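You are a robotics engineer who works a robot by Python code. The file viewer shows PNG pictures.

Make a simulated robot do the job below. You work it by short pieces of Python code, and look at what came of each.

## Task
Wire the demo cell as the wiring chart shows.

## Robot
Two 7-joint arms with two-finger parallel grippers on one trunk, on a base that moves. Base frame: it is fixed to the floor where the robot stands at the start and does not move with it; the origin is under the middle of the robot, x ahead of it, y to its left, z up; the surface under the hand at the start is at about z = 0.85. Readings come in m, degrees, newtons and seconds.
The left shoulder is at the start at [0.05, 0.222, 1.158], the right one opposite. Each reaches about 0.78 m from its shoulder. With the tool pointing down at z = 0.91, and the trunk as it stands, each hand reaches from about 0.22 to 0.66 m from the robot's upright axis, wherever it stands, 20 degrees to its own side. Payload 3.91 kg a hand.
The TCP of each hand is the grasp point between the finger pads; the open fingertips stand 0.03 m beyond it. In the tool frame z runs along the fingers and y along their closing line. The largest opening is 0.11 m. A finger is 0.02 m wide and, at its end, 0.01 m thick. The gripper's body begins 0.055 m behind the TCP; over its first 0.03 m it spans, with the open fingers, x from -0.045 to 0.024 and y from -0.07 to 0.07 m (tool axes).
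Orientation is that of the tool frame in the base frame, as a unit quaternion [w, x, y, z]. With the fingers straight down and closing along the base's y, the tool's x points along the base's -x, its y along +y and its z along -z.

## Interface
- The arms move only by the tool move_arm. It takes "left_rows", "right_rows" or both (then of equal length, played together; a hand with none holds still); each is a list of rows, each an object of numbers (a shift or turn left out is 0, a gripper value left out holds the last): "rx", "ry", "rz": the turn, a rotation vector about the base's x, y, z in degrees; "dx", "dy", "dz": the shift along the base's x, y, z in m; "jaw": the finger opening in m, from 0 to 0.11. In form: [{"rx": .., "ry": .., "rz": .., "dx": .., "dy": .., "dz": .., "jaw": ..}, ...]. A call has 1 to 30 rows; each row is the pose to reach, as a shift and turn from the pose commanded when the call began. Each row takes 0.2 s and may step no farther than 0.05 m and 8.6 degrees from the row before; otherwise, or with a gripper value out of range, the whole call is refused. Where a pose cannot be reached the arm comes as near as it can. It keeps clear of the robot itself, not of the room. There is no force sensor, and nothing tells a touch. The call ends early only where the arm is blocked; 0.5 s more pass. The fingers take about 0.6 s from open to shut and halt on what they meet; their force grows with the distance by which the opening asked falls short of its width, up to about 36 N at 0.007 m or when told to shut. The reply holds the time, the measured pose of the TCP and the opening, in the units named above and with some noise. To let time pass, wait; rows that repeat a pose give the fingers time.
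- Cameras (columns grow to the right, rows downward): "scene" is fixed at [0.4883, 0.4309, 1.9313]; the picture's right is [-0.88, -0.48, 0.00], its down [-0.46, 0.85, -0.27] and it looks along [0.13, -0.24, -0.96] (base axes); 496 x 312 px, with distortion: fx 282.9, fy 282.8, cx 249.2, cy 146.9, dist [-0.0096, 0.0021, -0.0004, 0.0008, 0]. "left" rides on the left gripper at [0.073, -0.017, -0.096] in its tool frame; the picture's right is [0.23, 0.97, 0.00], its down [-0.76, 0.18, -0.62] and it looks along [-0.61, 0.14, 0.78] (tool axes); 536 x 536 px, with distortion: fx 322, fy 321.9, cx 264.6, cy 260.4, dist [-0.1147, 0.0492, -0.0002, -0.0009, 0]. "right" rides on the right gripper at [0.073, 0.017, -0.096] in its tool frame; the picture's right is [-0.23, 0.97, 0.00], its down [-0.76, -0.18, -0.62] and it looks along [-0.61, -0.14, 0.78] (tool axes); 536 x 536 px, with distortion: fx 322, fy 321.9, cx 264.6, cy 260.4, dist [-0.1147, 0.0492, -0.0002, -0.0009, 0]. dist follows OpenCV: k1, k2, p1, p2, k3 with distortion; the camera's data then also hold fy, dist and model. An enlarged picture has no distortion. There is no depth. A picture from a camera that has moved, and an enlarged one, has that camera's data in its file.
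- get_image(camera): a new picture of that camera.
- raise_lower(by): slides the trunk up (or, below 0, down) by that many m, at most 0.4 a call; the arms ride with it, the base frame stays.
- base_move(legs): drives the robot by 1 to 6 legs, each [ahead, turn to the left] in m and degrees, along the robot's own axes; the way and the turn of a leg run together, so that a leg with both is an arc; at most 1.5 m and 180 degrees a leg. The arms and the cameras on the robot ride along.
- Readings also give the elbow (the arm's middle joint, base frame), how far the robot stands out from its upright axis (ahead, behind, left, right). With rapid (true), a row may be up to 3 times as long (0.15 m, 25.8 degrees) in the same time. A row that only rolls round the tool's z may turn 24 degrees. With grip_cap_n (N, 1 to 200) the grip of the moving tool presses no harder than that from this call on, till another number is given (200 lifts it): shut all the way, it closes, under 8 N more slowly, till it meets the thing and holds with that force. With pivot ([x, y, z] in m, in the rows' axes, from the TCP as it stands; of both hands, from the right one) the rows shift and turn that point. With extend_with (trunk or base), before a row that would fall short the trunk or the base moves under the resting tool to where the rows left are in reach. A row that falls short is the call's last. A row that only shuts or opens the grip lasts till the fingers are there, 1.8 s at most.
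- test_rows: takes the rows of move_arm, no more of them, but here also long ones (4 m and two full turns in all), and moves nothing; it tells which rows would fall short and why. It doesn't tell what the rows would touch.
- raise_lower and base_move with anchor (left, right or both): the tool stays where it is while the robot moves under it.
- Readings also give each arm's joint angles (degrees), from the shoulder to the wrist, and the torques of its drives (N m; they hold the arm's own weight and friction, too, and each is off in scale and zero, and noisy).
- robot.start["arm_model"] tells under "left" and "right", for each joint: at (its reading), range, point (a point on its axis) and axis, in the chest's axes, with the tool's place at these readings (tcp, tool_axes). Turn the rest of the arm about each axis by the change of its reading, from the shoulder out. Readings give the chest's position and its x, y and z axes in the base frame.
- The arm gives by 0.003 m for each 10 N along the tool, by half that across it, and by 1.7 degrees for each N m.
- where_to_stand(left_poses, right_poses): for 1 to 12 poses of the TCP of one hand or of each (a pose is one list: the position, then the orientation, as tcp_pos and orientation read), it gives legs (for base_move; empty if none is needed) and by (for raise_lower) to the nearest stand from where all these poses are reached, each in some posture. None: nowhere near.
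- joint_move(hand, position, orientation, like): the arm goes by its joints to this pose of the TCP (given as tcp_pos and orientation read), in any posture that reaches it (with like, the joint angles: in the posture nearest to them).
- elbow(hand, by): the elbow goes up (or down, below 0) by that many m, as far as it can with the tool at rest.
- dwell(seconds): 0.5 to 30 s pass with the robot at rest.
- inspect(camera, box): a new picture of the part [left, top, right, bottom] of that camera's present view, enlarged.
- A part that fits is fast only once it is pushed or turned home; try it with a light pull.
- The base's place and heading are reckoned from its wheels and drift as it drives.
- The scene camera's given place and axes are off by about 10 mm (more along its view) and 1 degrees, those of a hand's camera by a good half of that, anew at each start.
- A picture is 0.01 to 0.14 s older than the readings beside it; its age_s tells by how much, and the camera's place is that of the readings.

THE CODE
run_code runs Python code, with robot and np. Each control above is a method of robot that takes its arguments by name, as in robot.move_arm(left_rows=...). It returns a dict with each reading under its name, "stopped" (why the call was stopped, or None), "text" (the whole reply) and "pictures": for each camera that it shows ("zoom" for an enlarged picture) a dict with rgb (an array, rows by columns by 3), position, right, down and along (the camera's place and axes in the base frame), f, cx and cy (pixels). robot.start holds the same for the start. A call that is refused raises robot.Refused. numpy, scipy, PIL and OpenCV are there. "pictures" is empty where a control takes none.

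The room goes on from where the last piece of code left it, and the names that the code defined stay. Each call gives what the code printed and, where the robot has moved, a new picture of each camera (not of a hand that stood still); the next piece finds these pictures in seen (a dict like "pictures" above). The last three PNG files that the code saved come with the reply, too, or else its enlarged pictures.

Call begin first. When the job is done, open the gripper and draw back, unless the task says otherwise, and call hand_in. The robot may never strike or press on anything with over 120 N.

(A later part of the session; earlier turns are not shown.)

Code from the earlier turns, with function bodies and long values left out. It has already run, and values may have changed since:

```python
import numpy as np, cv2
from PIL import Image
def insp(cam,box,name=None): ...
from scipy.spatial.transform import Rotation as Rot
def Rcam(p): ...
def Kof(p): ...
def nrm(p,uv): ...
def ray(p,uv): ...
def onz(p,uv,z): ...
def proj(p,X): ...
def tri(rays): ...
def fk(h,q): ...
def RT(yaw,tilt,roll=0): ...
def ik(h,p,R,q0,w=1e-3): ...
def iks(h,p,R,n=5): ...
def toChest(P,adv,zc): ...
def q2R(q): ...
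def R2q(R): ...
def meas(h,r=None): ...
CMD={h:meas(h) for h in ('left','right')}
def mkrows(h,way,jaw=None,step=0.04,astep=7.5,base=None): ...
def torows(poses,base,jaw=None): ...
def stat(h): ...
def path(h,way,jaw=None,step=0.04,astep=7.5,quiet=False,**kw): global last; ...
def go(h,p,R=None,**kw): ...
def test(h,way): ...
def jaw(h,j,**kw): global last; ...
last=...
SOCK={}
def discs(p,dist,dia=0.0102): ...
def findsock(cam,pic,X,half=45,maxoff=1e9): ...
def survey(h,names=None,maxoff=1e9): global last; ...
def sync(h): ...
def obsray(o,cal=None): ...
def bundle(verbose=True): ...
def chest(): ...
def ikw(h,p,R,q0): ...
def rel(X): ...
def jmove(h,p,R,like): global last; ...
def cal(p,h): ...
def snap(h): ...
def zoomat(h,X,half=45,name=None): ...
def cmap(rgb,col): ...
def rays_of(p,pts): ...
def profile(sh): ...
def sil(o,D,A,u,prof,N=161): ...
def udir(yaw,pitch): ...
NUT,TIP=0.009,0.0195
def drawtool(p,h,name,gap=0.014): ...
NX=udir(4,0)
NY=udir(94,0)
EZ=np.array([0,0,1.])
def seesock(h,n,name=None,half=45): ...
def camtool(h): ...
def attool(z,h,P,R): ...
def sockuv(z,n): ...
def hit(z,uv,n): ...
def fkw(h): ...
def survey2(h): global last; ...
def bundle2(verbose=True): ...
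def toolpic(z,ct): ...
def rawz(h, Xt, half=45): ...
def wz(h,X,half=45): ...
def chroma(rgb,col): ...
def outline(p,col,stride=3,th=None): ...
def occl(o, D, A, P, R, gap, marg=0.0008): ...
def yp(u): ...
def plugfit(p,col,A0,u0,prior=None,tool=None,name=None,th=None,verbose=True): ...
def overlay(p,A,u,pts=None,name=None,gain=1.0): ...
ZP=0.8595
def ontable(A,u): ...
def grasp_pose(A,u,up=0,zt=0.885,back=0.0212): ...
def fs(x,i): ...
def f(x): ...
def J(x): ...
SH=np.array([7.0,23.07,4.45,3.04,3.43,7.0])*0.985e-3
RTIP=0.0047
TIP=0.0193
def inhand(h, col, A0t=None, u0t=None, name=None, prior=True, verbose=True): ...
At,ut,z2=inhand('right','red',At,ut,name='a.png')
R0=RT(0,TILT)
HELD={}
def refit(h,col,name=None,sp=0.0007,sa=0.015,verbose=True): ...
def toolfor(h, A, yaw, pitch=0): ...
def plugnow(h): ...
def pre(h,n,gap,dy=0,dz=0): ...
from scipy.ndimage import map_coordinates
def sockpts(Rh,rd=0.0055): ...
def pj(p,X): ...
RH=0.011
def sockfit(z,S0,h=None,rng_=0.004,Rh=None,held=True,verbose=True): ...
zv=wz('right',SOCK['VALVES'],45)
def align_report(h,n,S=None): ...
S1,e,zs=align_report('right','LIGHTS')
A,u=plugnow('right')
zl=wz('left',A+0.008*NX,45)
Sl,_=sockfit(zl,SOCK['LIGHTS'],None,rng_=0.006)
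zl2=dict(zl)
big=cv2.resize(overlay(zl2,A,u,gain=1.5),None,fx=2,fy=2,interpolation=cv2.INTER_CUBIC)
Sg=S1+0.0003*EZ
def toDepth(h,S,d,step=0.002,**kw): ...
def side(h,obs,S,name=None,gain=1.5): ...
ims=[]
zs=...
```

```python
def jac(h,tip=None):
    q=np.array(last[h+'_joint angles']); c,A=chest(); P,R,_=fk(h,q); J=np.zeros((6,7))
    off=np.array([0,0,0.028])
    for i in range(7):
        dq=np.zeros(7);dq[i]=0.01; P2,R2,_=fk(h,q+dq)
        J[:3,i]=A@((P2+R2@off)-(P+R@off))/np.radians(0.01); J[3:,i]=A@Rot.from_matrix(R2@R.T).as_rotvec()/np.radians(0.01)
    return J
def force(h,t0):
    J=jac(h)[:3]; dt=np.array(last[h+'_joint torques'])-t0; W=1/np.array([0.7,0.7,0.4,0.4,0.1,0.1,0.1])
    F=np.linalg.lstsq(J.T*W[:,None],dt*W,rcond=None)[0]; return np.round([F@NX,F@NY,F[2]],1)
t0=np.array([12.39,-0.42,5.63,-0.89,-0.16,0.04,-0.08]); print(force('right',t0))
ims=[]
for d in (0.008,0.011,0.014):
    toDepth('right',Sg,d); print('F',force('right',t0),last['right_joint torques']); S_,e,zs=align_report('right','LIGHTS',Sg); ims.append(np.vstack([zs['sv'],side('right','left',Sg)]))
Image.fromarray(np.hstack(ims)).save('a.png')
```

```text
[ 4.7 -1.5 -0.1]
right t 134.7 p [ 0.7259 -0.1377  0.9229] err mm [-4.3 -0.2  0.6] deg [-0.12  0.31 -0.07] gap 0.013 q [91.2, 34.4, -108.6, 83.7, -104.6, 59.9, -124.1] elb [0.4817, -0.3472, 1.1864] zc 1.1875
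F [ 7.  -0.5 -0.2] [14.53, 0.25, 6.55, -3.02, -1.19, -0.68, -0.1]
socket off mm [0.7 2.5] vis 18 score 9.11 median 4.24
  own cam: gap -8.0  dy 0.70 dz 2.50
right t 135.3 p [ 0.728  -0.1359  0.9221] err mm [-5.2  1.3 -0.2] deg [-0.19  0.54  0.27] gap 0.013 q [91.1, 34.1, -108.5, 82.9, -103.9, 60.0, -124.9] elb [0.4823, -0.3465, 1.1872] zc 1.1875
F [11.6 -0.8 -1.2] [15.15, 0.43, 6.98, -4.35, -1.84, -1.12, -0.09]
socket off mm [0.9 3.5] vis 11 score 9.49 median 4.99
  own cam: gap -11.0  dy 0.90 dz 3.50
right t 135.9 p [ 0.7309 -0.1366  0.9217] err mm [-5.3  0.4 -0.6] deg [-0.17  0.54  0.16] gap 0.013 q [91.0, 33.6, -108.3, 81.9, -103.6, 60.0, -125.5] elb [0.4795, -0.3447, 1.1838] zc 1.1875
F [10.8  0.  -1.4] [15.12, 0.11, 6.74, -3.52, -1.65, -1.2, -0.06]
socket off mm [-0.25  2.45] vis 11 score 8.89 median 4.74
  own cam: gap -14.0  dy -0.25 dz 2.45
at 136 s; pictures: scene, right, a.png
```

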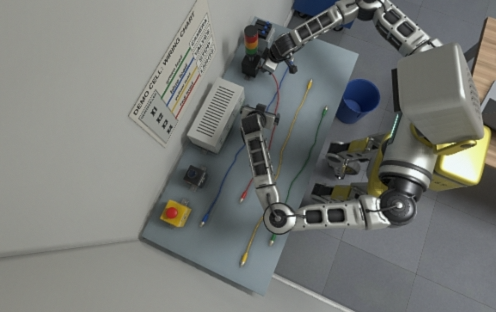

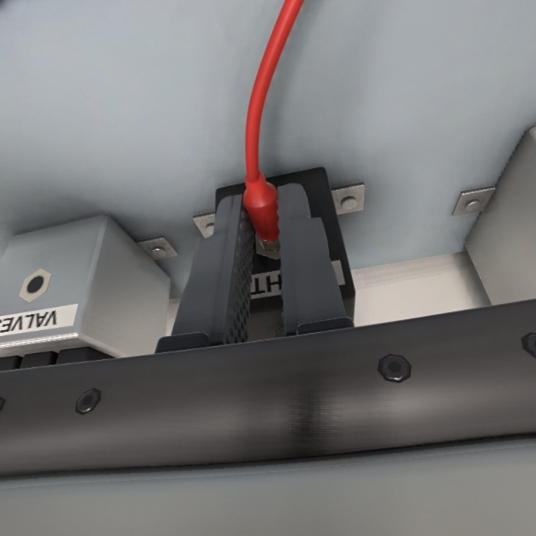

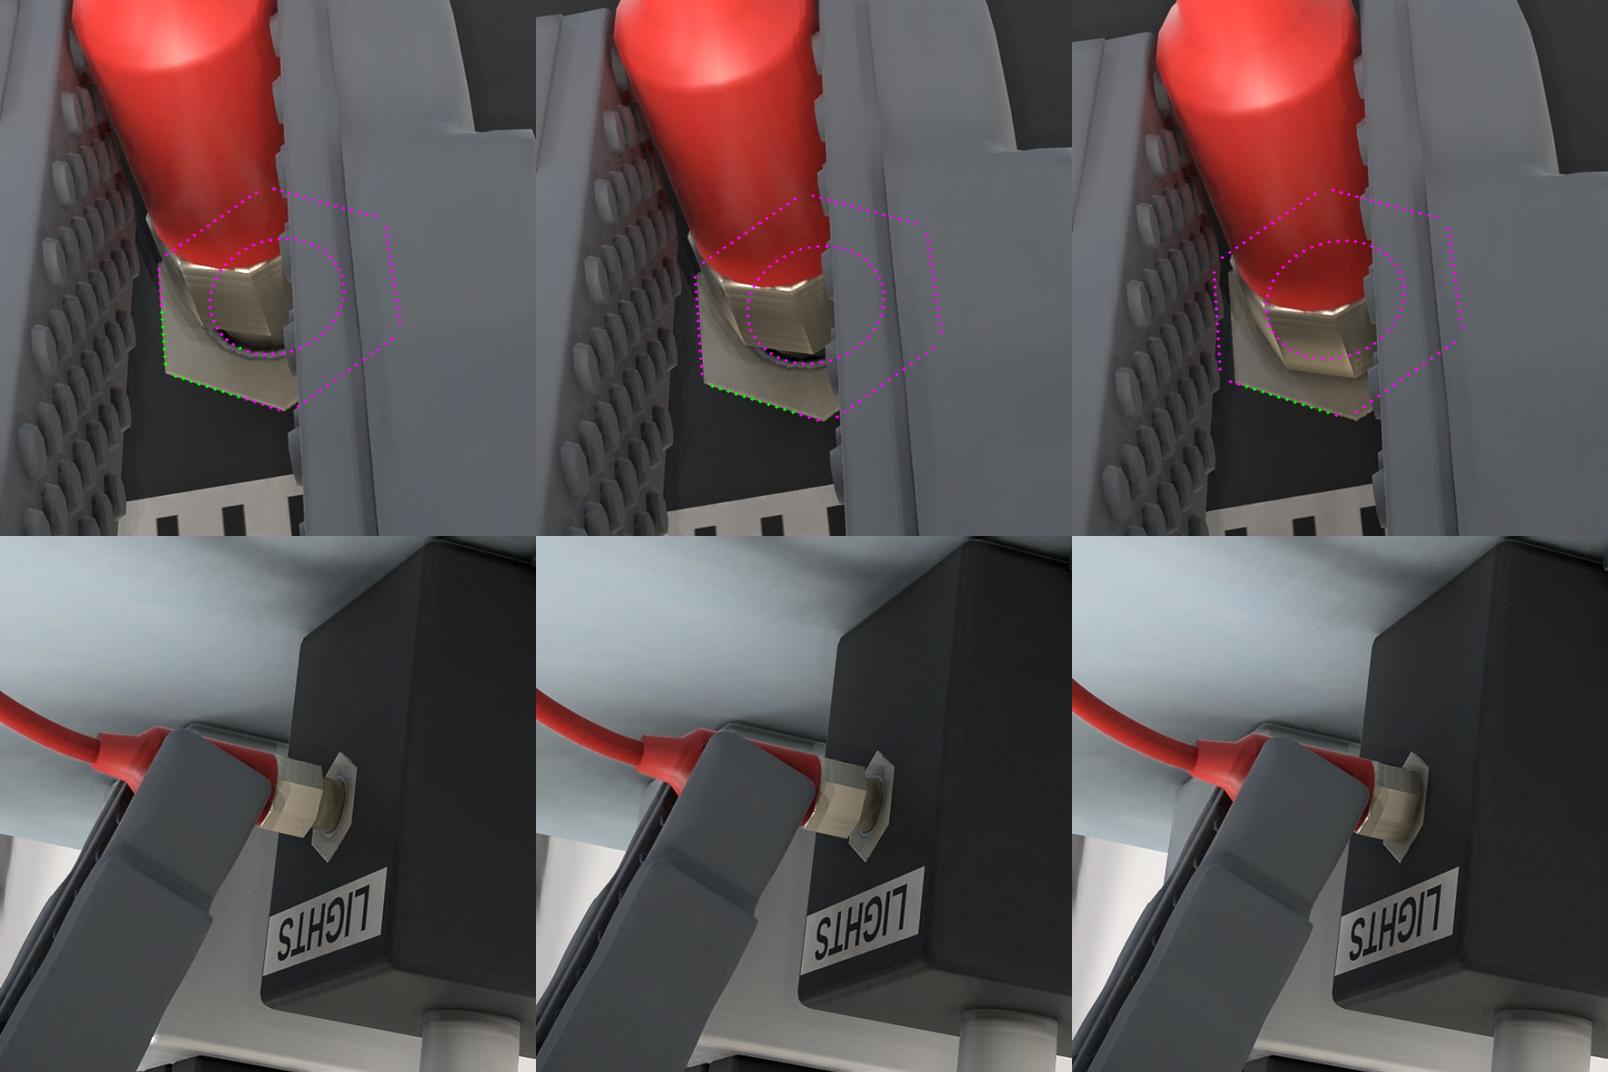

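```python
ims=[]
for d in (0.0165,0.019,0.021):
    toDepth('right',Sg,d); F=force('right',t0); print('F',F,last['right_joint torques']); zs=wz('right',Sg,45); ims.append(np.vstack([zs['rgb'],side('right','left',Sg)]))
    if F[0]>24: break
Image.fromarray(np.hstack(ims)).save('a.png')
```

```text
right t 136.5 p [ 0.7329 -0.1367  0.922 ] err mm [-5.8  0.2 -0.3] deg [-0.29  0.78  0.13] gap 0.013 q [90.9, 33.3, -108.2, 81.2, -103.2, 60.1, -125.9] elb [0.4809, -0.3439, 1.1846] zc 1.1875
F [14.4  0.5 -1.8] [15.82, 0.06, 7.35, -4.35, -2.06, -1.71, -0.15]
right t 137.1 p [ 0.7331 -0.1367  0.9222] err mm [-8.1 -0.  -0.1] deg [-0.31  1.12  0.13] gap 0.013 q [90.9, 33.0, -108.1, 80.7, -102.7, 60.4, -126.5] elb [0.4809, -0.3422, 1.184] zc 1.1875
F [19.5  0.9 -2.8] [16.95, -0.1, 7.81, -5.49, -2.69, -2.39, -0.13]
right t 137.6 p [ 0.7332 -0.1366  0.9223] err mm [-10.   -0.1   0. ] deg [-0.43  1.47  0.11] gap 0.0131 q [90.8, 32.8, -108.0, 80.2, -102.2, 60.6, -127.0] elb [0.4828, -0.3387, 1.1849] zc 1.1884
F [24.   1.3 -3.1] [17.89, -0.09, 8.68, -6.67, -3.25, -3.04, -0.08]
at 138 s; pictures: scene, a.png
```

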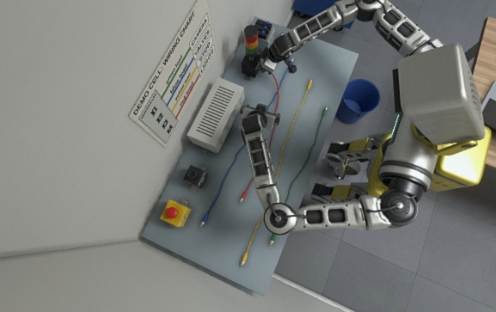

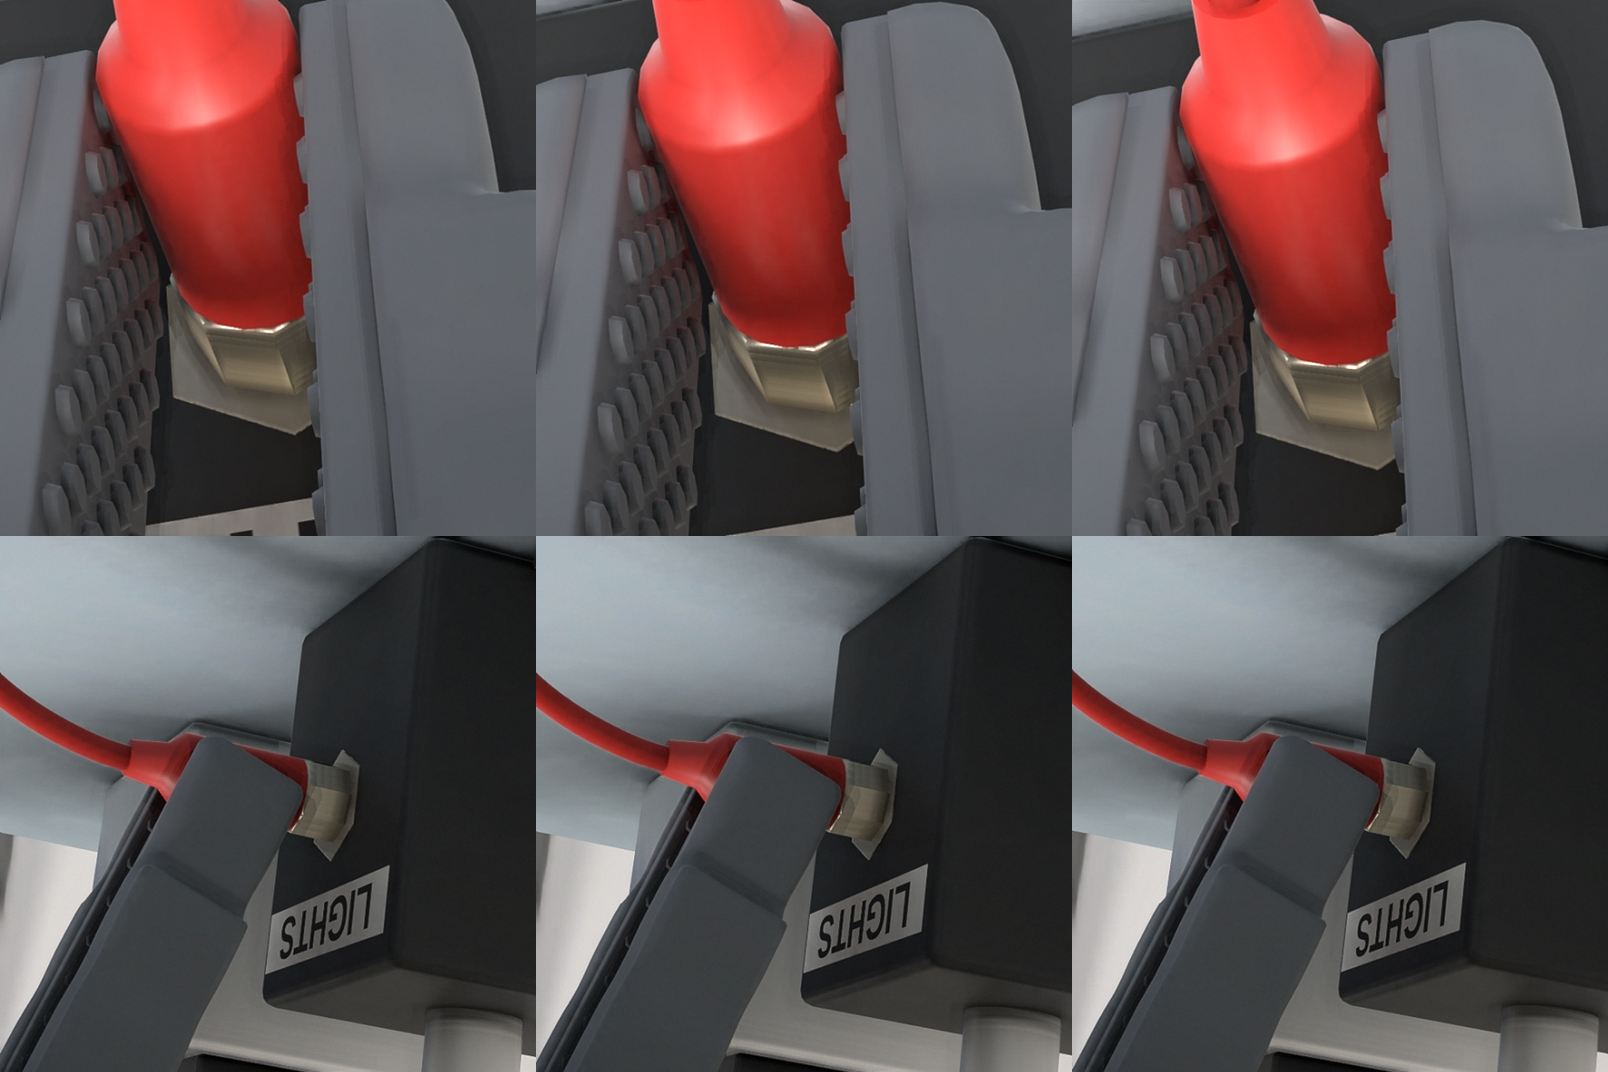

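```python
ims=[]
for d in (0.011,0.009,0.0078,0.0105):
    toDepth('right',Sg,d,step=0.003); F=force('right',t0); print(d,'F',F); zs=wz('right',Sg,45); ims.append(np.vstack([zs['rgb'][130:,100:400],side('right','left',Sg)[100:400,130:430]]))
Image.fromarray(np.hstack(ims)).save('a.png')
```

```text
right t 138.6 p [ 0.7326 -0.1368  0.9215] err mm [-0.6  0.4 -0.8] deg [-0.05  0.2   0.17] gap 0.013 q [90.9, 33.9, -108.2, 82.3, -104.2, 59.8, -125.1] elb [0.4806, -0.3448, 1.184] zc 1.1875
0.011 F [ 3.3 -0.4  0.3]
right t 139.0 p [ 0.7318 -0.1359  0.9225] err mm [0.6 1.5 0.2] deg [-0.04 -0.04  0.18] gap 0.013 q [91.0, 34.1, -108.3, 82.8, -104.7, 59.5, -124.6] elb [0.4807, -0.3474, 1.1837] zc 1.1875
0.009 F [-1.5 -1.1  1.5]
right t 139.4 p [ 0.7317 -0.136   0.9224] err mm [1.7 1.5 0.1] deg [-0.01 -0.27  0.06] gap 0.013 q [91.0, 34.2, -108.4, 83.1, -105.0, 59.4, -124.4] elb [0.4814, -0.347, 1.1847] zc 1.1876
0.0078 F [-3.9 -2.1  2.3]
right t 139.8 p [ 0.7317 -0.136   0.9225] err mm [-1.   1.3  0.2] deg [-0.06 -0.04  0.29] gap 0.013 q [90.9, 34.1, -108.3, 82.7, -104.6, 59.4, -124.7] elb [0.4785, -0.3453, 1.1839] zc 1.1876
0.0105 F [-0.1 -2.8  2.6]
at 140 s; pictures: scene, a.png
```

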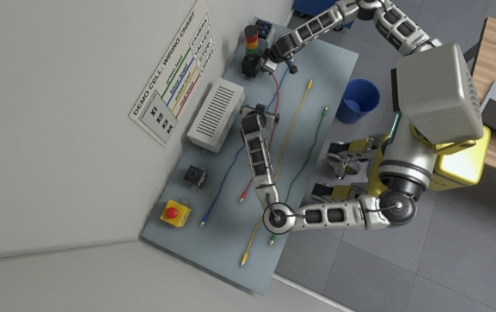

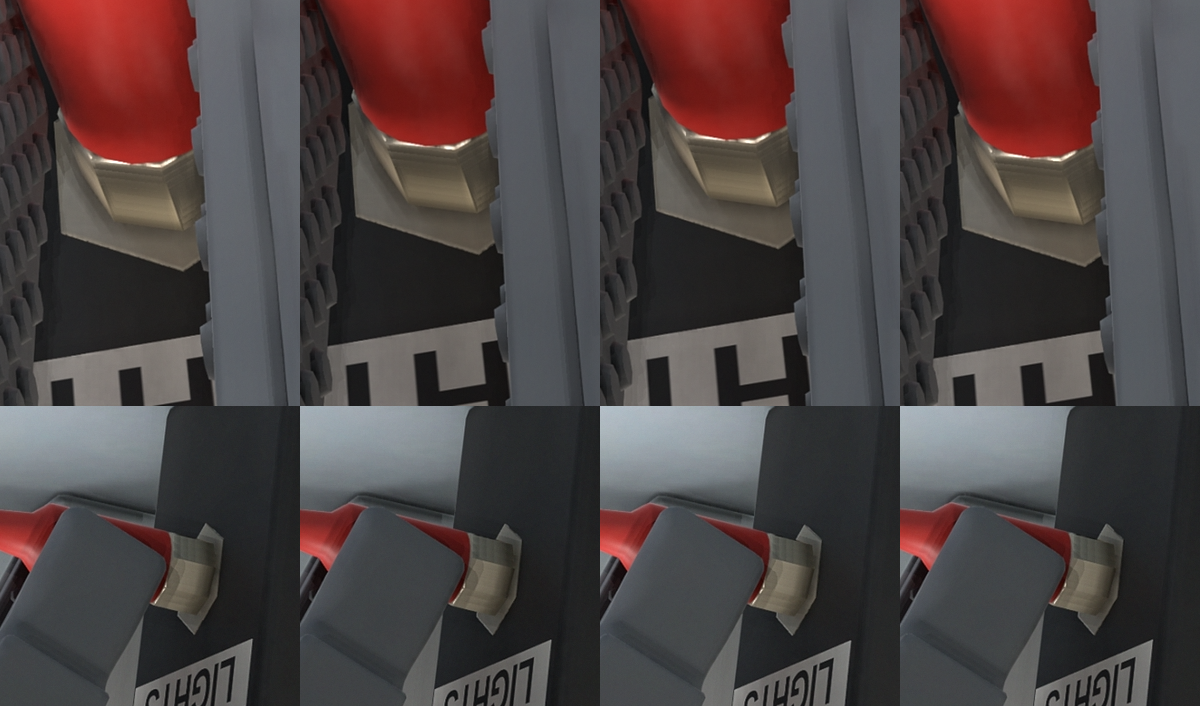

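```python
toDepth('right',Sg,0.018,step=0.003); print(force('right',t0))
toDepth('right',Sg,0.0115,step=0.004); print(force('right',t0))
jaw('right',0.034)
P,R=CMD['right']; go('right',P-0.05*R[:,2]-0.01*NX,step=0.015)
go('left',(0.70,-0.01,0.97),RT(-86,25)) if False else None
zr=wz('right',Sg-0.02*NX,55)
Ss,_=sockfit(zr,SOCK['LIGHTS'],None)
A,u=plugfit(zr,'red',Sg-0.009*NX,NX,lambda A_,u_:np.r_[(u_-NX)[1:]/0.01])
print((Ss-A)@NX,(Ss-A)@NY,(Ss-A)[2])
Image.fromarray(np.hstack([zr['ov'],zr['rgb'],side('right','left',Sg)])).save('a.png')
```

```text
right t 140.6 p [ 0.7317 -0.1369  0.9224] err mm [-8.5 -0.1  0.1] deg [-0.16  0.9   0.04] gap 0.013 q [90.7, 33.1, -108.0, 80.8, -103.0, 60.3, -126.3] elb [0.4834, -0.3431, 1.1864] zc 1.1872
[16.9 -0.5 -2. ]
right t 141.4 p [ 0.7313 -0.137   0.922 ] err mm [-2.4  0.2 -0.3] deg [-0.16  0.2   0.15] gap 0.013 q [90.9, 33.9, -108.1, 82.3, -104.2, 59.8, -125.2] elb [0.4798, -0.3429, 1.1845] zc 1.1876
[ 2.9 -0.6  0.5]
right t 142.1 p [ 0.7347 -0.1362  0.9223] err mm [1. 1. 0.] deg [ 0.21 -0.03  0.1 ] gap 0.0338 q [90.8, 34.0, -108.0, 82.2, -104.4, 59.4, -125.2] elb [0.4775, -0.3476, 1.1846] zc 1.1877
right t 143.4 p [ 0.7044 -0.1402  0.9698] err mm [-1.8 -1.1  0.7] deg [ 0.21 -0.03  0.1 ] gap 0.0338 q [98.7, 38.5, -109.8, 92.8, -101.9, 63.3, -121.1] elb [0.4677, -0.3634, 1.2163] zc 1.1872
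socket off mm [ 0.   -0.15] vis 132 score 4.04 median 2.77
fit red [ 754.22 -135.12  895.43    3.96    0.13] n 136 of 205 rms mm 0.047
0.008151003218176462 6.750885930783938e-05 0.0010162704699486769
at 143 s; pictures: scene, right, a.png
```

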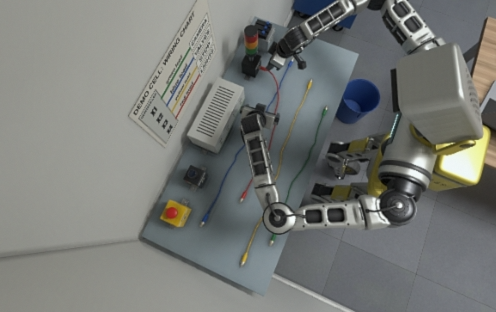

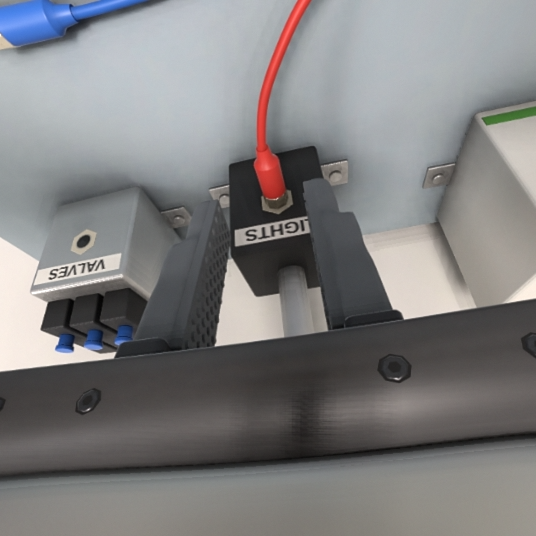

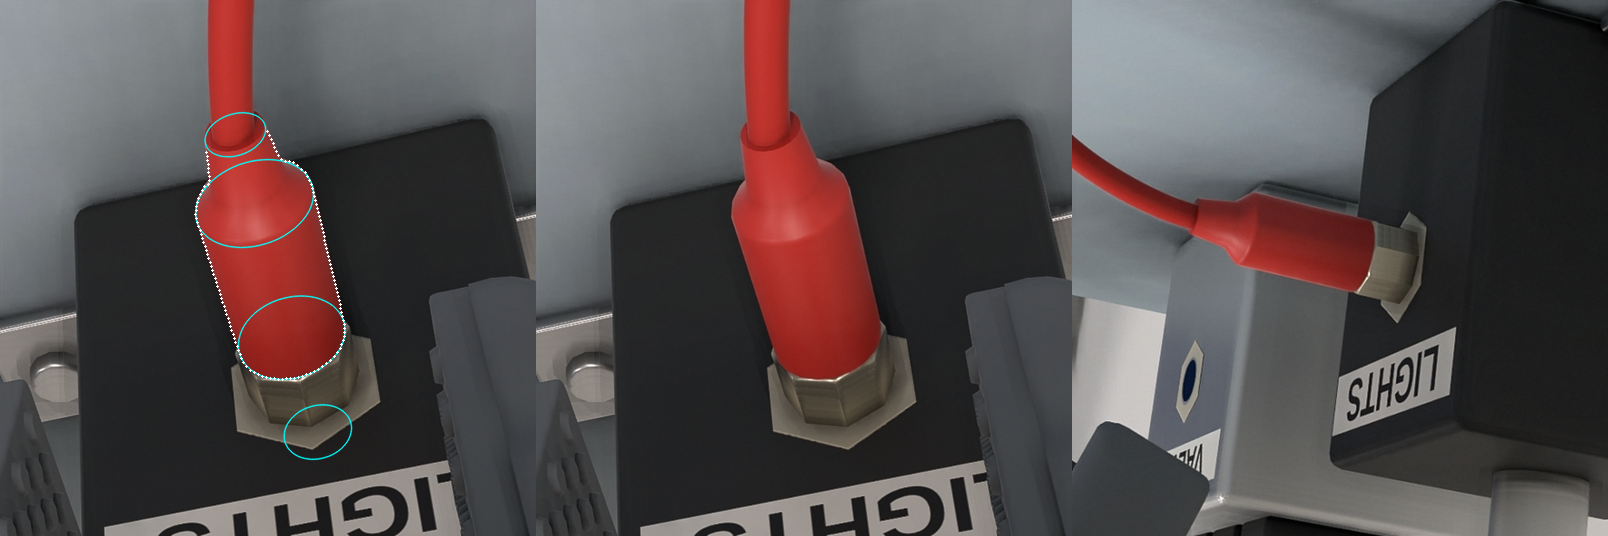

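```python
def wide(h): return attool(robot.get_image(camera=h)['pictures'][h],h,*CMD[h])
def guess(p,uvA,uvB):
    a=onz(p,uvA,ZP); b=onz(p,uvB,ZP); print('guess',a,yp((a-b)/np.linalg.norm(a-b)),np.linalg.norm(a-b)); return a,(a-b)/np.linalg.norm(a-b)
A,u=guess(wide('right'),(7,35),(76,14))
def hover(h,col,A,u,via=None):
    P,R=grasp_pose(A,u,0.03)
    path(h,(via or [])+[(P+[0,0,0.045],R),(P,R)],jaw=0.04)
    z=wz(h,A-0.008*u,70); A,u=plugfit(z,col,A,u,ontable); 
    z=wz(h,A-0.008*u,60); A,u=plugfit(z,col,A,u,ontable,name='a.png'); return A,u
ZP=0.859
A,u=hover('right','blue',A,u,via=[((0.66,-0.18,0.98),RT(-30,20))])
```

```text
guess [ 0.6598 -0.2465  0.8595] (np.float64(-86.71150477918334), np.float64(0.0)) 0.03616300666608709
right t 146.8 p [ 0.6578 -0.226   0.9156] err mm [-0.8 -0.6  0.6] deg [ 0.04 -0.18 -0.13] gap 0.0401 q [91.8, 37.7, -110.4, 86.3, -100.3, 86.1, -38.7] elb [0.4704, -0.3636, 1.1874] zc 1.1859
fit blue [ 658.4  -242.8   858.28  -89.73   -0.  ] n 137 of 182 rms mm 0.055
fit blue [ 658.4  -242.87  858.28  -89.73    0.24] n 160 of 205 rms mm 0.055
at 147 s; pictures: scene, right, a.png
```

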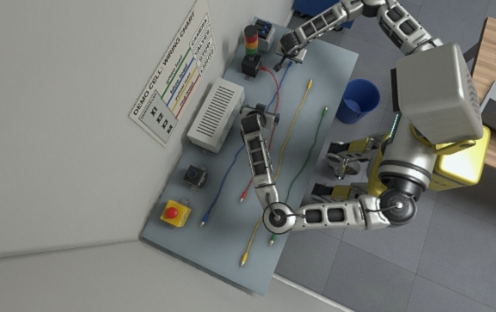

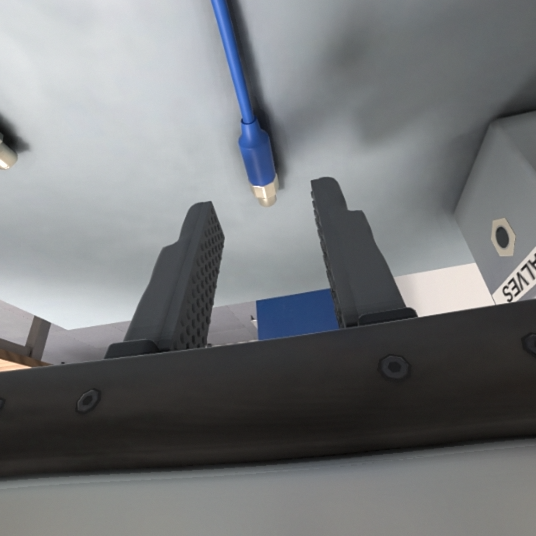

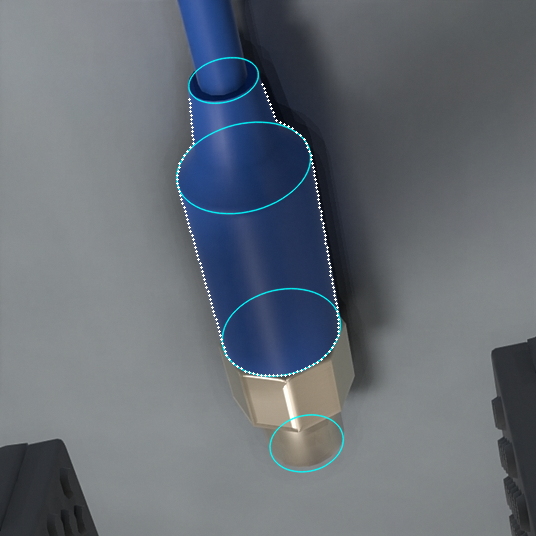

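```python
def grab(h,col,A,u,lift=0.04):
    P,R=grasp_pose(A,u,0.0)
    go(h,P+[0,0,0.012],R,jaw=0.034,quiet=True); go(h,P,R,step=0.006)
    Q=R@R0.T; A0=Q.T@(A-P); u0=Q.T@u
    z0=attool(rawz(h,R0.T@(A0-0.008*u0),55),h,np.zeros(3),R0)
    A_,u_=plugfit(z0,col,A0,u0,lambda A_,u_:np.array([(A_[2]+0.026)/0.001,u_[2]/0.01]),tool=(np.zeros(3),R0,0.034))
    if abs(A_[1])>0.003 or abs(A_[0]-0.0212)>0.003:
        Image.fromarray(z0['ov']).save('a.png'); raise RuntimeError('off centre')
    jaw(h,0.0)
    go(h,P+[0,0,lift],step=0.015)
    HELD[h]=(np.array([A_[0],Y0[h],A_[2]]),udir(0,yp(u_)[1]))
    A_,u_,z=refit(h,col); HELD[h]=(A_,u_)
    Image.fromarray(np.hstack([z0['ov'],z['ov']])).save('a.png')
Y0={'right':0.0004,'left':0.0}
grab('right','blue',A,u)
```

```text
right t 148.2 p [ 0.657  -0.2215  0.8847] err mm [-1.3  0.2 -0.3] deg [ 0.05 -0.01  0.14] gap 0.034 q [88.1, 35.6, -110.9, 83.0, -101.3, 83.9, -35.9] elb [0.4762, -0.3514, 1.1721] zc 1.1859
fit blue [ 20.78   0.15 -26.53  -0.35   0.31] n 177 of 219 rms mm 0.102
right t 148.8 p [ 0.6571 -0.2214  0.8846] err mm [-1.2  0.3 -0.4] deg [ 0.05 -0.01  0.14] gap 0.0132 q [88.1, 35.6, -110.9, 83.0, -101.3, 83.8, -35.9] elb [0.4762, -0.3514, 1.1721] zc 1.1859
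right t 149.9 p [ 0.657  -0.2217  0.924 ] err mm [-1.3 -0.  -1. ] deg [ 0.05 -0.01  0.14] gap 0.0132 q [92.2, 37.3, -109.2, 85.8, -99.2, 88.1, -36.6] elb [0.4718, -0.3592, 1.1891] zc 1.1859
fit blue [ 20.76   0.26 -26.45  -0.04   0.34] n 51 of 220 rms mm 0.136
at 150 s; pictures: scene, right, a.png
```

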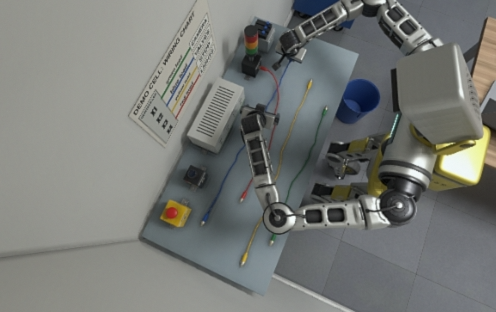

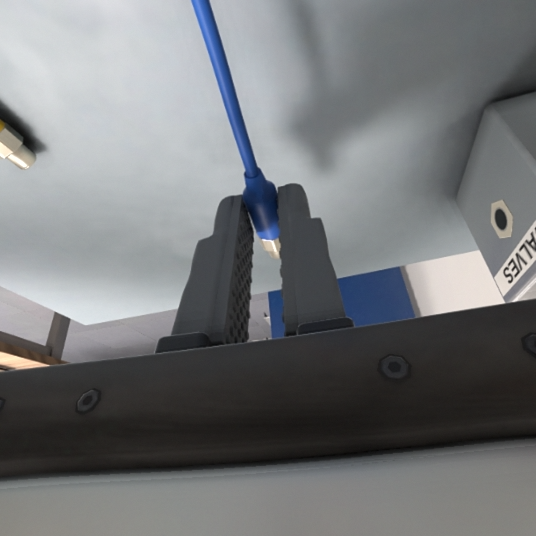

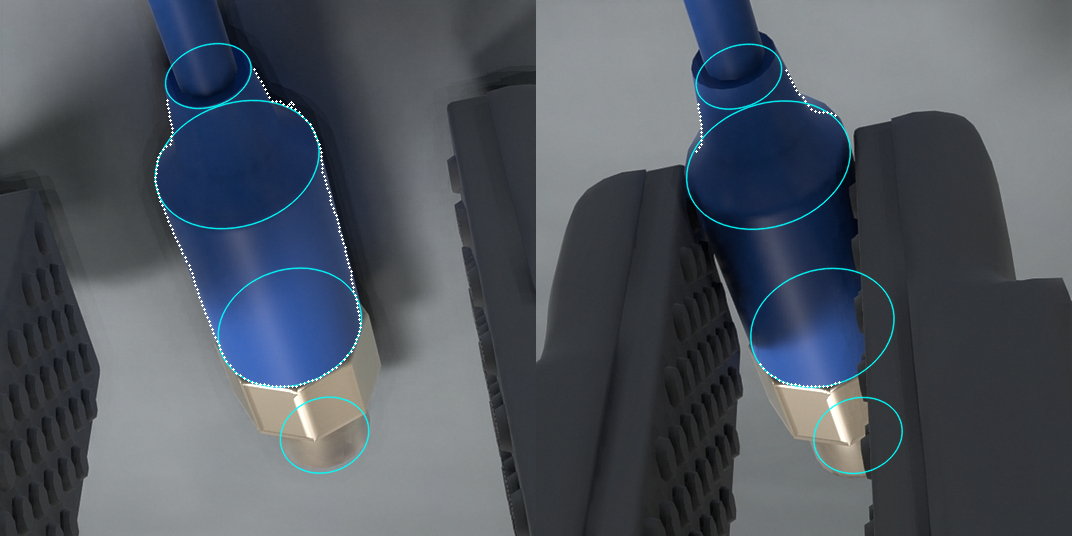

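```python
from scipy.optimize import minimize
def circ(A,u,s,r,ang):
    e1=np.cross(EZ,u);e1/=np.linalg.norm(e1);e2=np.cross(u,e1)
    n=np.outer(np.sin(ang),e1)+np.outer(np.cos(ang),e2); return A+np.outer(s*np.ones(len(ang)),u)+(r*np.ones(len(ang)))[:,None]*n,n
def model_edges(z,A,u,gap):
    o=np.array(z['position']); pr=profile(SH); items=[]
    for s,r,a0,a1,n in ((0,pr[1,1],-80,80,36),(pr[2,0],pr[2,1],95,265,36),(pr[4,0],pr[4,1],-135,135,36),(TIP-0.0008,RTIP,-50,50,12)):
        for a in np.radians(np.linspace(a0,a1,n)): items.append((s,r,a,0))
    for (sa,ra),(sb,rb) in ((pr[1],pr[2]),(pr[3],pr[4])):
        for t in np.linspace(0.05,0.95,14):
            s=sa+(sb-sa)*t;r=ra+(rb-ra)*t; ang=np.radians(np.arange(0,360,1.)); X,n=circ(A,u,s,r,ang); nn=n-(rb-ra)/(sb-sa)*u
            d=((X-o)*nn).sum(1); ks=np.where(d*np.roll(d,1)<0)[0]
            for k in ks: items.append((s,r,ang[k]-np.radians(0.5),1+(ra!=rb)))
    it=np.array(items); X,n=circ(A,u,it[:,0],it[:,1],it[:,2])
    D=X-o; L_=np.linalg.norm(D,axis=1); D/=L_[:,None]
    t=L_[:,None]-np.linspace(0.0015,0.05,120)[None]; W=o+D[:,None]*t[...,None]
    s_=(W-A)@u; rho=np.sqrt(np.maximum(((W-A)**2).sum(-1)-s_**2,0))
    rr=np.interp(s_,[pr[4,0]-1e-6,pr[4,0],pr[3,0],pr[2,0],0,1e-6,NUT,NUT+1e-6,TIP],[0,pr[4,1],pr[3,1],pr[2,1],pr[1,1],0.0076,0.0076,RTIP,RTIP],left=0,right=0)
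    vis=~(rho<rr-0.00025).any(1)
    Y=W@R0; vis&=~((np.abs(Y[...,0])<0.0105)&(Y[...,2]<0.03)&(np.abs(Y[...,1]-A[1])>gap/2+0.0001)&(np.abs(Y[...,1])<gap/2+0.016)).any(1)
    it=it[vis]; X,n=circ(A,u,it[:,0],it[:,1],it[:,2]); uv=pj(z,X)
    X2,_=circ(A,u,it[:,0],it[:,1],it[:,2]+0.01); sl=np.where(it[:,3]==2,(pr[4,1]-pr[3,1])/(pr[4,0]-pr[3,0]),0)
    X2=np.where((it[:,3]>0)[:,None],X+0.001*(u+sl[:,None]*n),X2); tg=pj(z,X2)-uv; tg/=np.linalg.norm(tg,axis=1)[:,None]
    return it,np.c_[-tg[:,1],tg[:,0]]
def edgefit(z,A0,u0,gap,sp=0.0008,sa=3.0,verbose=True):
    im=np.sqrt(z['rgb'].astype(np.float32)+4)*14; x0=np.r_[A0*1e3,yp(u0)]; x=x0.copy(); sg=np.array([sp*1e3,0.7,sp*1e3*1.5,1.0,sa])
    for sig in (4,2,1.0):
        g=cv2.GaussianBlur(im,(0,0),sig); gx=cv2.Sobel(g,cv2.CV_32F,1,0)*sig/8; gy=cv2.Sobel(g,cv2.CV_32F,0,1)*sig/8
        it,N=model_edges(z,x[:3]*1e-3,udir(*x[3:]),gap)
        def score(x):
            uv=pj(z,circ(x[:3]*1e-3,udir(*x[3:]),it[:,0],it[:,1],it[:,2])[0]); c=[uv[:,1],uv[:,0]]
            e=np.sqrt(sum((map_coordinates(gx[...,k],c,order=1,mode='nearest')*N[:,0]+map_coordinates(gy[...,k],c,order=1,mode='nearest')*N[:,1])**2 for k in range(3)))
            return np.sqrt(e).mean()
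        cost=lambda x:-score(x)+0.012*(((x-x0)/sg)**2).sum()
        starts=[x]+([x+np.array([0,0,dz,0,dp]) for dz,dp in((0.8,2.5),(-0.8,-2.5),(0,3),(0,-3),(1.5,5))] if sig==4 else [])
        rs=[minimize(cost,s_,method='Nelder-Mead',options=dict(initial_simplex=np.vstack([s_,s_+np.diag([.4,.2,.3,.5,.8])*sig/3]),xatol=0.01,fatol=1e-4,maxfev=500)) for s_ in starts]
        x=min(rs,key=lambda r:r.fun).x
    A=x[:3]*1e-3;u=udir(*x[3:]); ov=np.clip(z['rgb']*1.3,0,255).astype(np.uint8)
    for q in pj(z,circ(A,u,it[:,0],it[:,1],it[:,2])[0]): cv2.circle(ov,tuple(np.round(q*8).astype(int).tolist()),7,(0,255,255),-1,cv2.LINE_AA,3)
    z['ov']=ov
    if verbose: print('edgefit',np.round(x,2),'tip',np.round((A+TIP*u)*1e3,2),'score',round(float(score(x)),2),len(it))
    return A,u
def refit(h,col=None,**kw):
    A0,u0=HELD[h]; z=attool(rawz(h,R0.T@(A0-0.006*u0),55),h,np.zeros(3),R0)
    A_,u_=edgefit(z,A0,u0,max(last[h+'_finger_gap'],0.0135),**kw); return A_,u_,z
edgefit(z2,np.array([20.68,0.41,-26.07])*1e-3,udir(0.1,-0.6),0.0135)
A_,u_,z=refit('right')
Image.fromarray(np.hstack([z2['ov'],z['ov']])).save('a.png')
```

```text
edgefit [ 21.77   0.33 -26.8    0.6    0.63] tip [ 41.07   0.53 -26.58] score 4.44 133
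edgefit [ 20.83   0.38 -26.13   0.82   4.68] tip [ 40.06   0.66 -24.55] score 4.42 134
at 150 s; pictures: a.png
```

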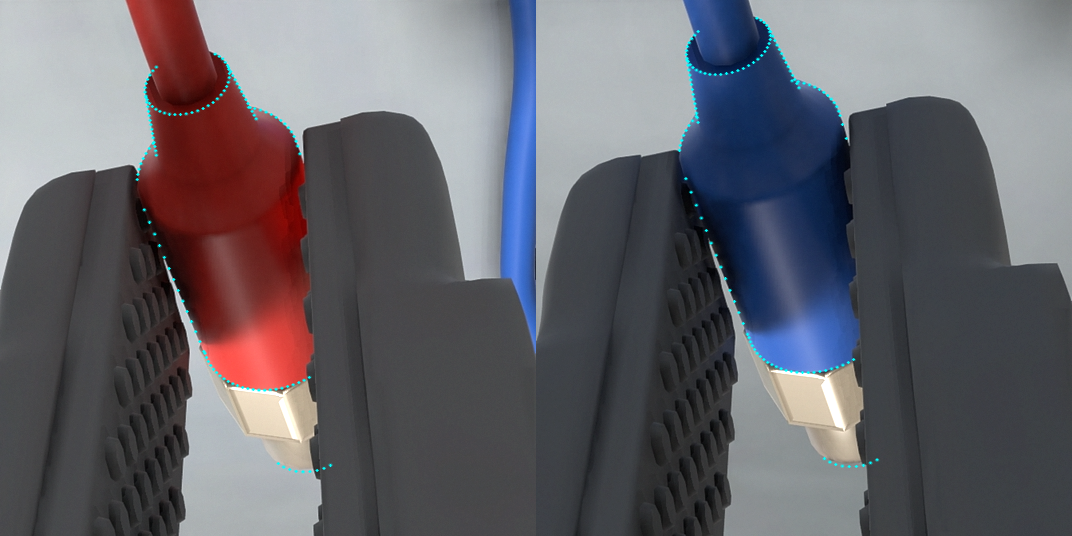

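```python
HELD['right']=(A_,u_)
path('right',[toolfor('right',(0.675,-0.268,0.898),-45,3),toolfor('right',(0.71,-0.278,0.897),4,2),pre('right','VALVES',0.018)],step=0.02,astep=6)
def approach(h,n,gap0=0.018):
    A_,u_,z=refit(h); HELD[h]=(A_,u_)
    go(h,*pre(h,n,gap0-0.004),step=0.005,quiet=True)
    S,e,zs0=align_report(h,n)
    go(h,*toolfor(h,S-(TIP+0.005)*NX,4),step=0.005)
    A_,u_,z=refit(h); HELD[h]=(A_,u_)
    S,e,zs=align_report(h,n,S)
    Image.fromarray(np.hstack([z['ov'],zs0['sv'],zs['sv']])).save('a.png')
    return S
Sg=approach('right','VALVES')
Image.fromarray(side('right','left',Sg)).save('b.png')
```

```text
right t 154.1 p [ 0.7167 -0.2782  0.9239] err mm [ 0.1 -0.3 -0.7] deg [ 0.23 -0.2  -0.04] gap 0.0132 q [92.1, 51.8, -108.4, 82.9, -95.6, 60.4, -145.3] elb [0.4252, -0.4218, 1.1879] zc 1.1859
edgefit [ 20.7    0.22 -26.15   0.24   4.49] tip [ 39.94   0.3  -24.64] score 3.48 132
socket off mm [-0.2  0. ] vis 30 score 7.09 median 4.33
  own cam: gap 14.0  dy -0.20 dz 0.00
right t 155.6 p [ 0.7298 -0.2788  0.9244] err mm [ 0.2 -1.6 -0.1] deg [ 0.09 -0.01 -0.05] gap 0.0132 q [91.4, 49.6, -107.7, 78.8, -94.1, 60.4, -148.1] elb [0.4346, -0.4124, 1.1843] zc 1.1859
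edgefit [ 20.35   0.24 -25.99   0.15   4.11] tip [ 39.6    0.29 -24.61] score 3.7 132
socket off mm [ 0.7  -0.05] vis 25 score 7.73 median 4.33
  own cam: gap 5.3  dy 0.71 dz -0.11
at 156 s; pictures: scene, right, a.png, b.png
```

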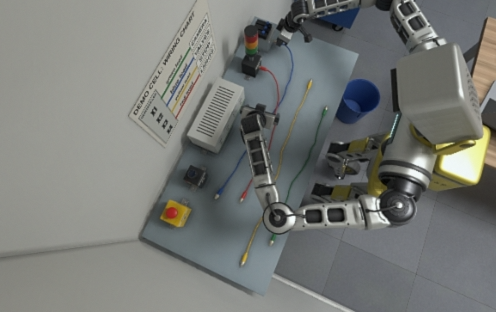

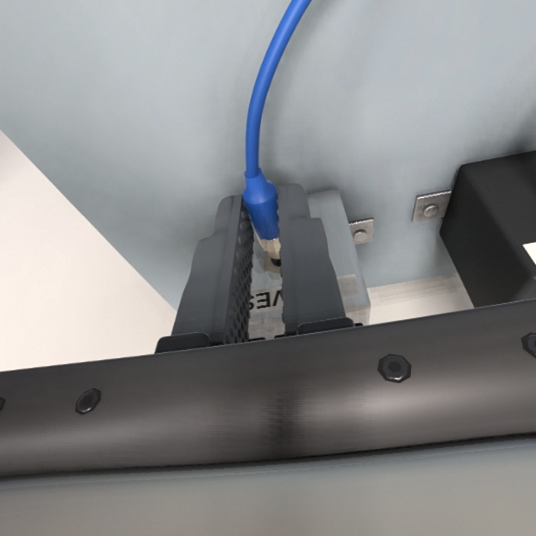

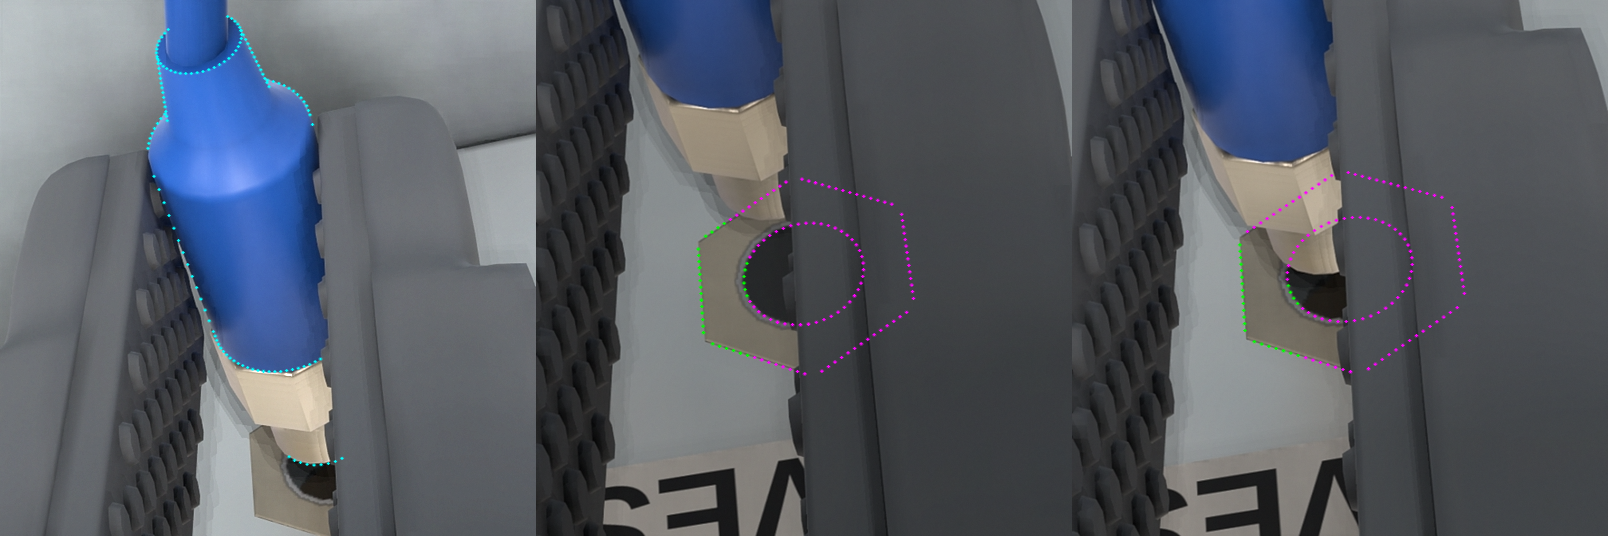

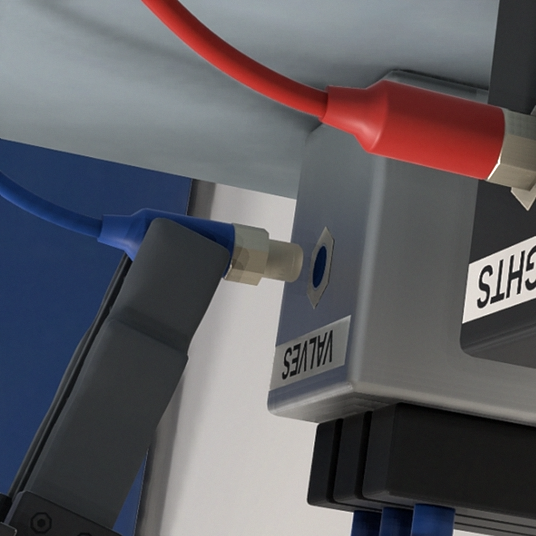

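```python
T0={}
def depth(h,S):
    P,R=meas(h); Ah,uh=HELD[h]; Q=R@R0.T; return ((P+Q@(Ah+TIP*uh))-S)@NX
def insert(h,n,S,obs=None):
    toDepth(h,S,-0.002,quiet=True); t0=np.array(last[h+'_joint torques']); T0[h]=t0
    S2,e,zs=align_report(h,n,S); ims=[zs['sv']]
    if np.hypot(e@NY,e[2])>0.002: Image.fromarray(zs['sv']).save('a.png'); raise RuntimeError('not aligned')
    S=S+0.7*(S2-S)
    for d in (0.002,0.005,0.008,0.011,0.014,0.017,0.0195,0.0215):
        toDepth(h,S,d,quiet=True); F=force(h,t0); dm=depth(h,S)
        print('cmd %.1f  measured depth %.1f'%(d*1e3,dm*1e3),'F',F)
        if d==0.005: ims.append(wz(h,S,45)['rgb'])
        if d<=0.0081 and F[0]>13: print('JAM?'); break
        if F[0]>23: break
    ims.append(wz(h,S-0.005*NX,45)['rgb'])
    if obs: ims.append(side(h,obs,S))
    Image.fromarray(np.hstack(ims)).save('a.png')
    return S
Sg=insert('right','VALVES',Sg,'left')
```

```text
socket off mm [-0.15  0.3 ] vis 31 score 7.41 median 4.38
  own cam: gap 2.0  dy -0.15 dz 0.30
cmd 2.0  measured depth 0.9 F [ 1.   1.  -0.7]
cmd 5.0  measured depth 4.0 F [ 3.9  0.2 -0.3]
cmd 8.0  measured depth 3.5 F [ 6.4  0.7 -0.7]
cmd 11.0  measured depth 6.1 F [ 9.9  0.6 -1.4]
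cmd 14.0  measured depth 10.3 F [10.9  0.1 -1.5]
cmd 17.0  measured depth 9.4 F [13.4 -0.2 -2. ]
cmd 19.5  measured depth 9.4 F [19.  -0.5 -1.4]
cmd 21.5  measured depth 11.4 F [23.   0.3 -2.5]
at 162 s; pictures: scene, right
```

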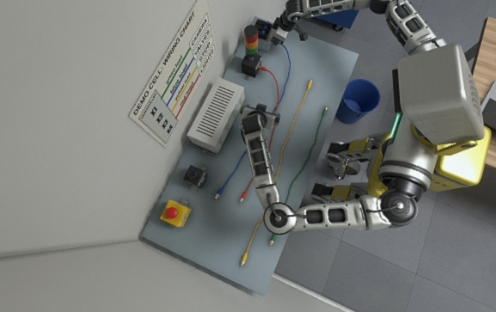

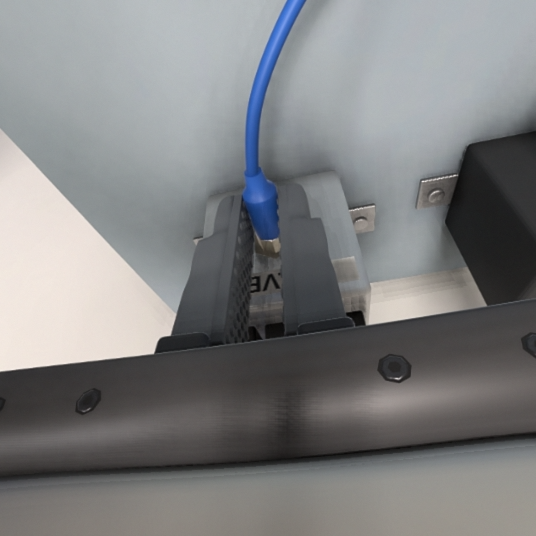

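```python
def finish(h,n,col,S,obs=None,openj=0.032):
    t0=T0[h]; im=[]
    toDepth(h,S,0.0078,step=0.004,quiet=True); print('pull F',force(h,t0),'depth',round(depth(h,S)*1e3,1)); im.append(wz(h,S-0.005*NX,45)['rgb'])
    toDepth(h,S,0.0195,step=0.003,quiet=True); print('push F',force(h,t0),'depth',round(depth(h,S)*1e3,1))
    toDepth(h,S,0.0112,step=0.004,quiet=True); print('rest F',force(h,t0))
    jaw(h,openj)
    P,R=CMD[h]; go(h,P-0.05*R[:,2]-0.01*NX,step=0.015)
    zr=wz(h,S-0.015*NX,50); im.append(zr['rgb'])
    if obs: im.append(side(h,obs,S))
    Image.fromarray(np.hstack(im)).save('a.png')
finish('right','VALVES','blue',Sg,'left')
```

```text
pull F [-3.7  0.5  3.3] depth 10.8
push F [16.9 -0.6 -0.1] depth 10.5
rest F [3.6 0.8 2.2]
right t 165.1 p [ 0.7461 -0.2747  0.9251] err mm [0.2 0.8 0.7] deg [ 0.09 -0.21 -0.26] gap 0.0325 q [90.3, 46.9, -106.5, 73.9, -93.4, 60.3, -150.2] elb [0.4431, -0.4039, 1.1795] zc 1.1859
right t 166.5 p [ 0.7206 -0.2757  0.9719] err mm [-1.7  1.4 -0.6] deg [-0.01 -0.1  -0.39] gap 0.0325 q [101.3, 51.6, -112.4, 83.9, -90.4, 63.8, -146.6] elb [0.4258, -0.419, 1.2133] zc 1.1825
at 167 s; pictures: scene, right, a.png
```

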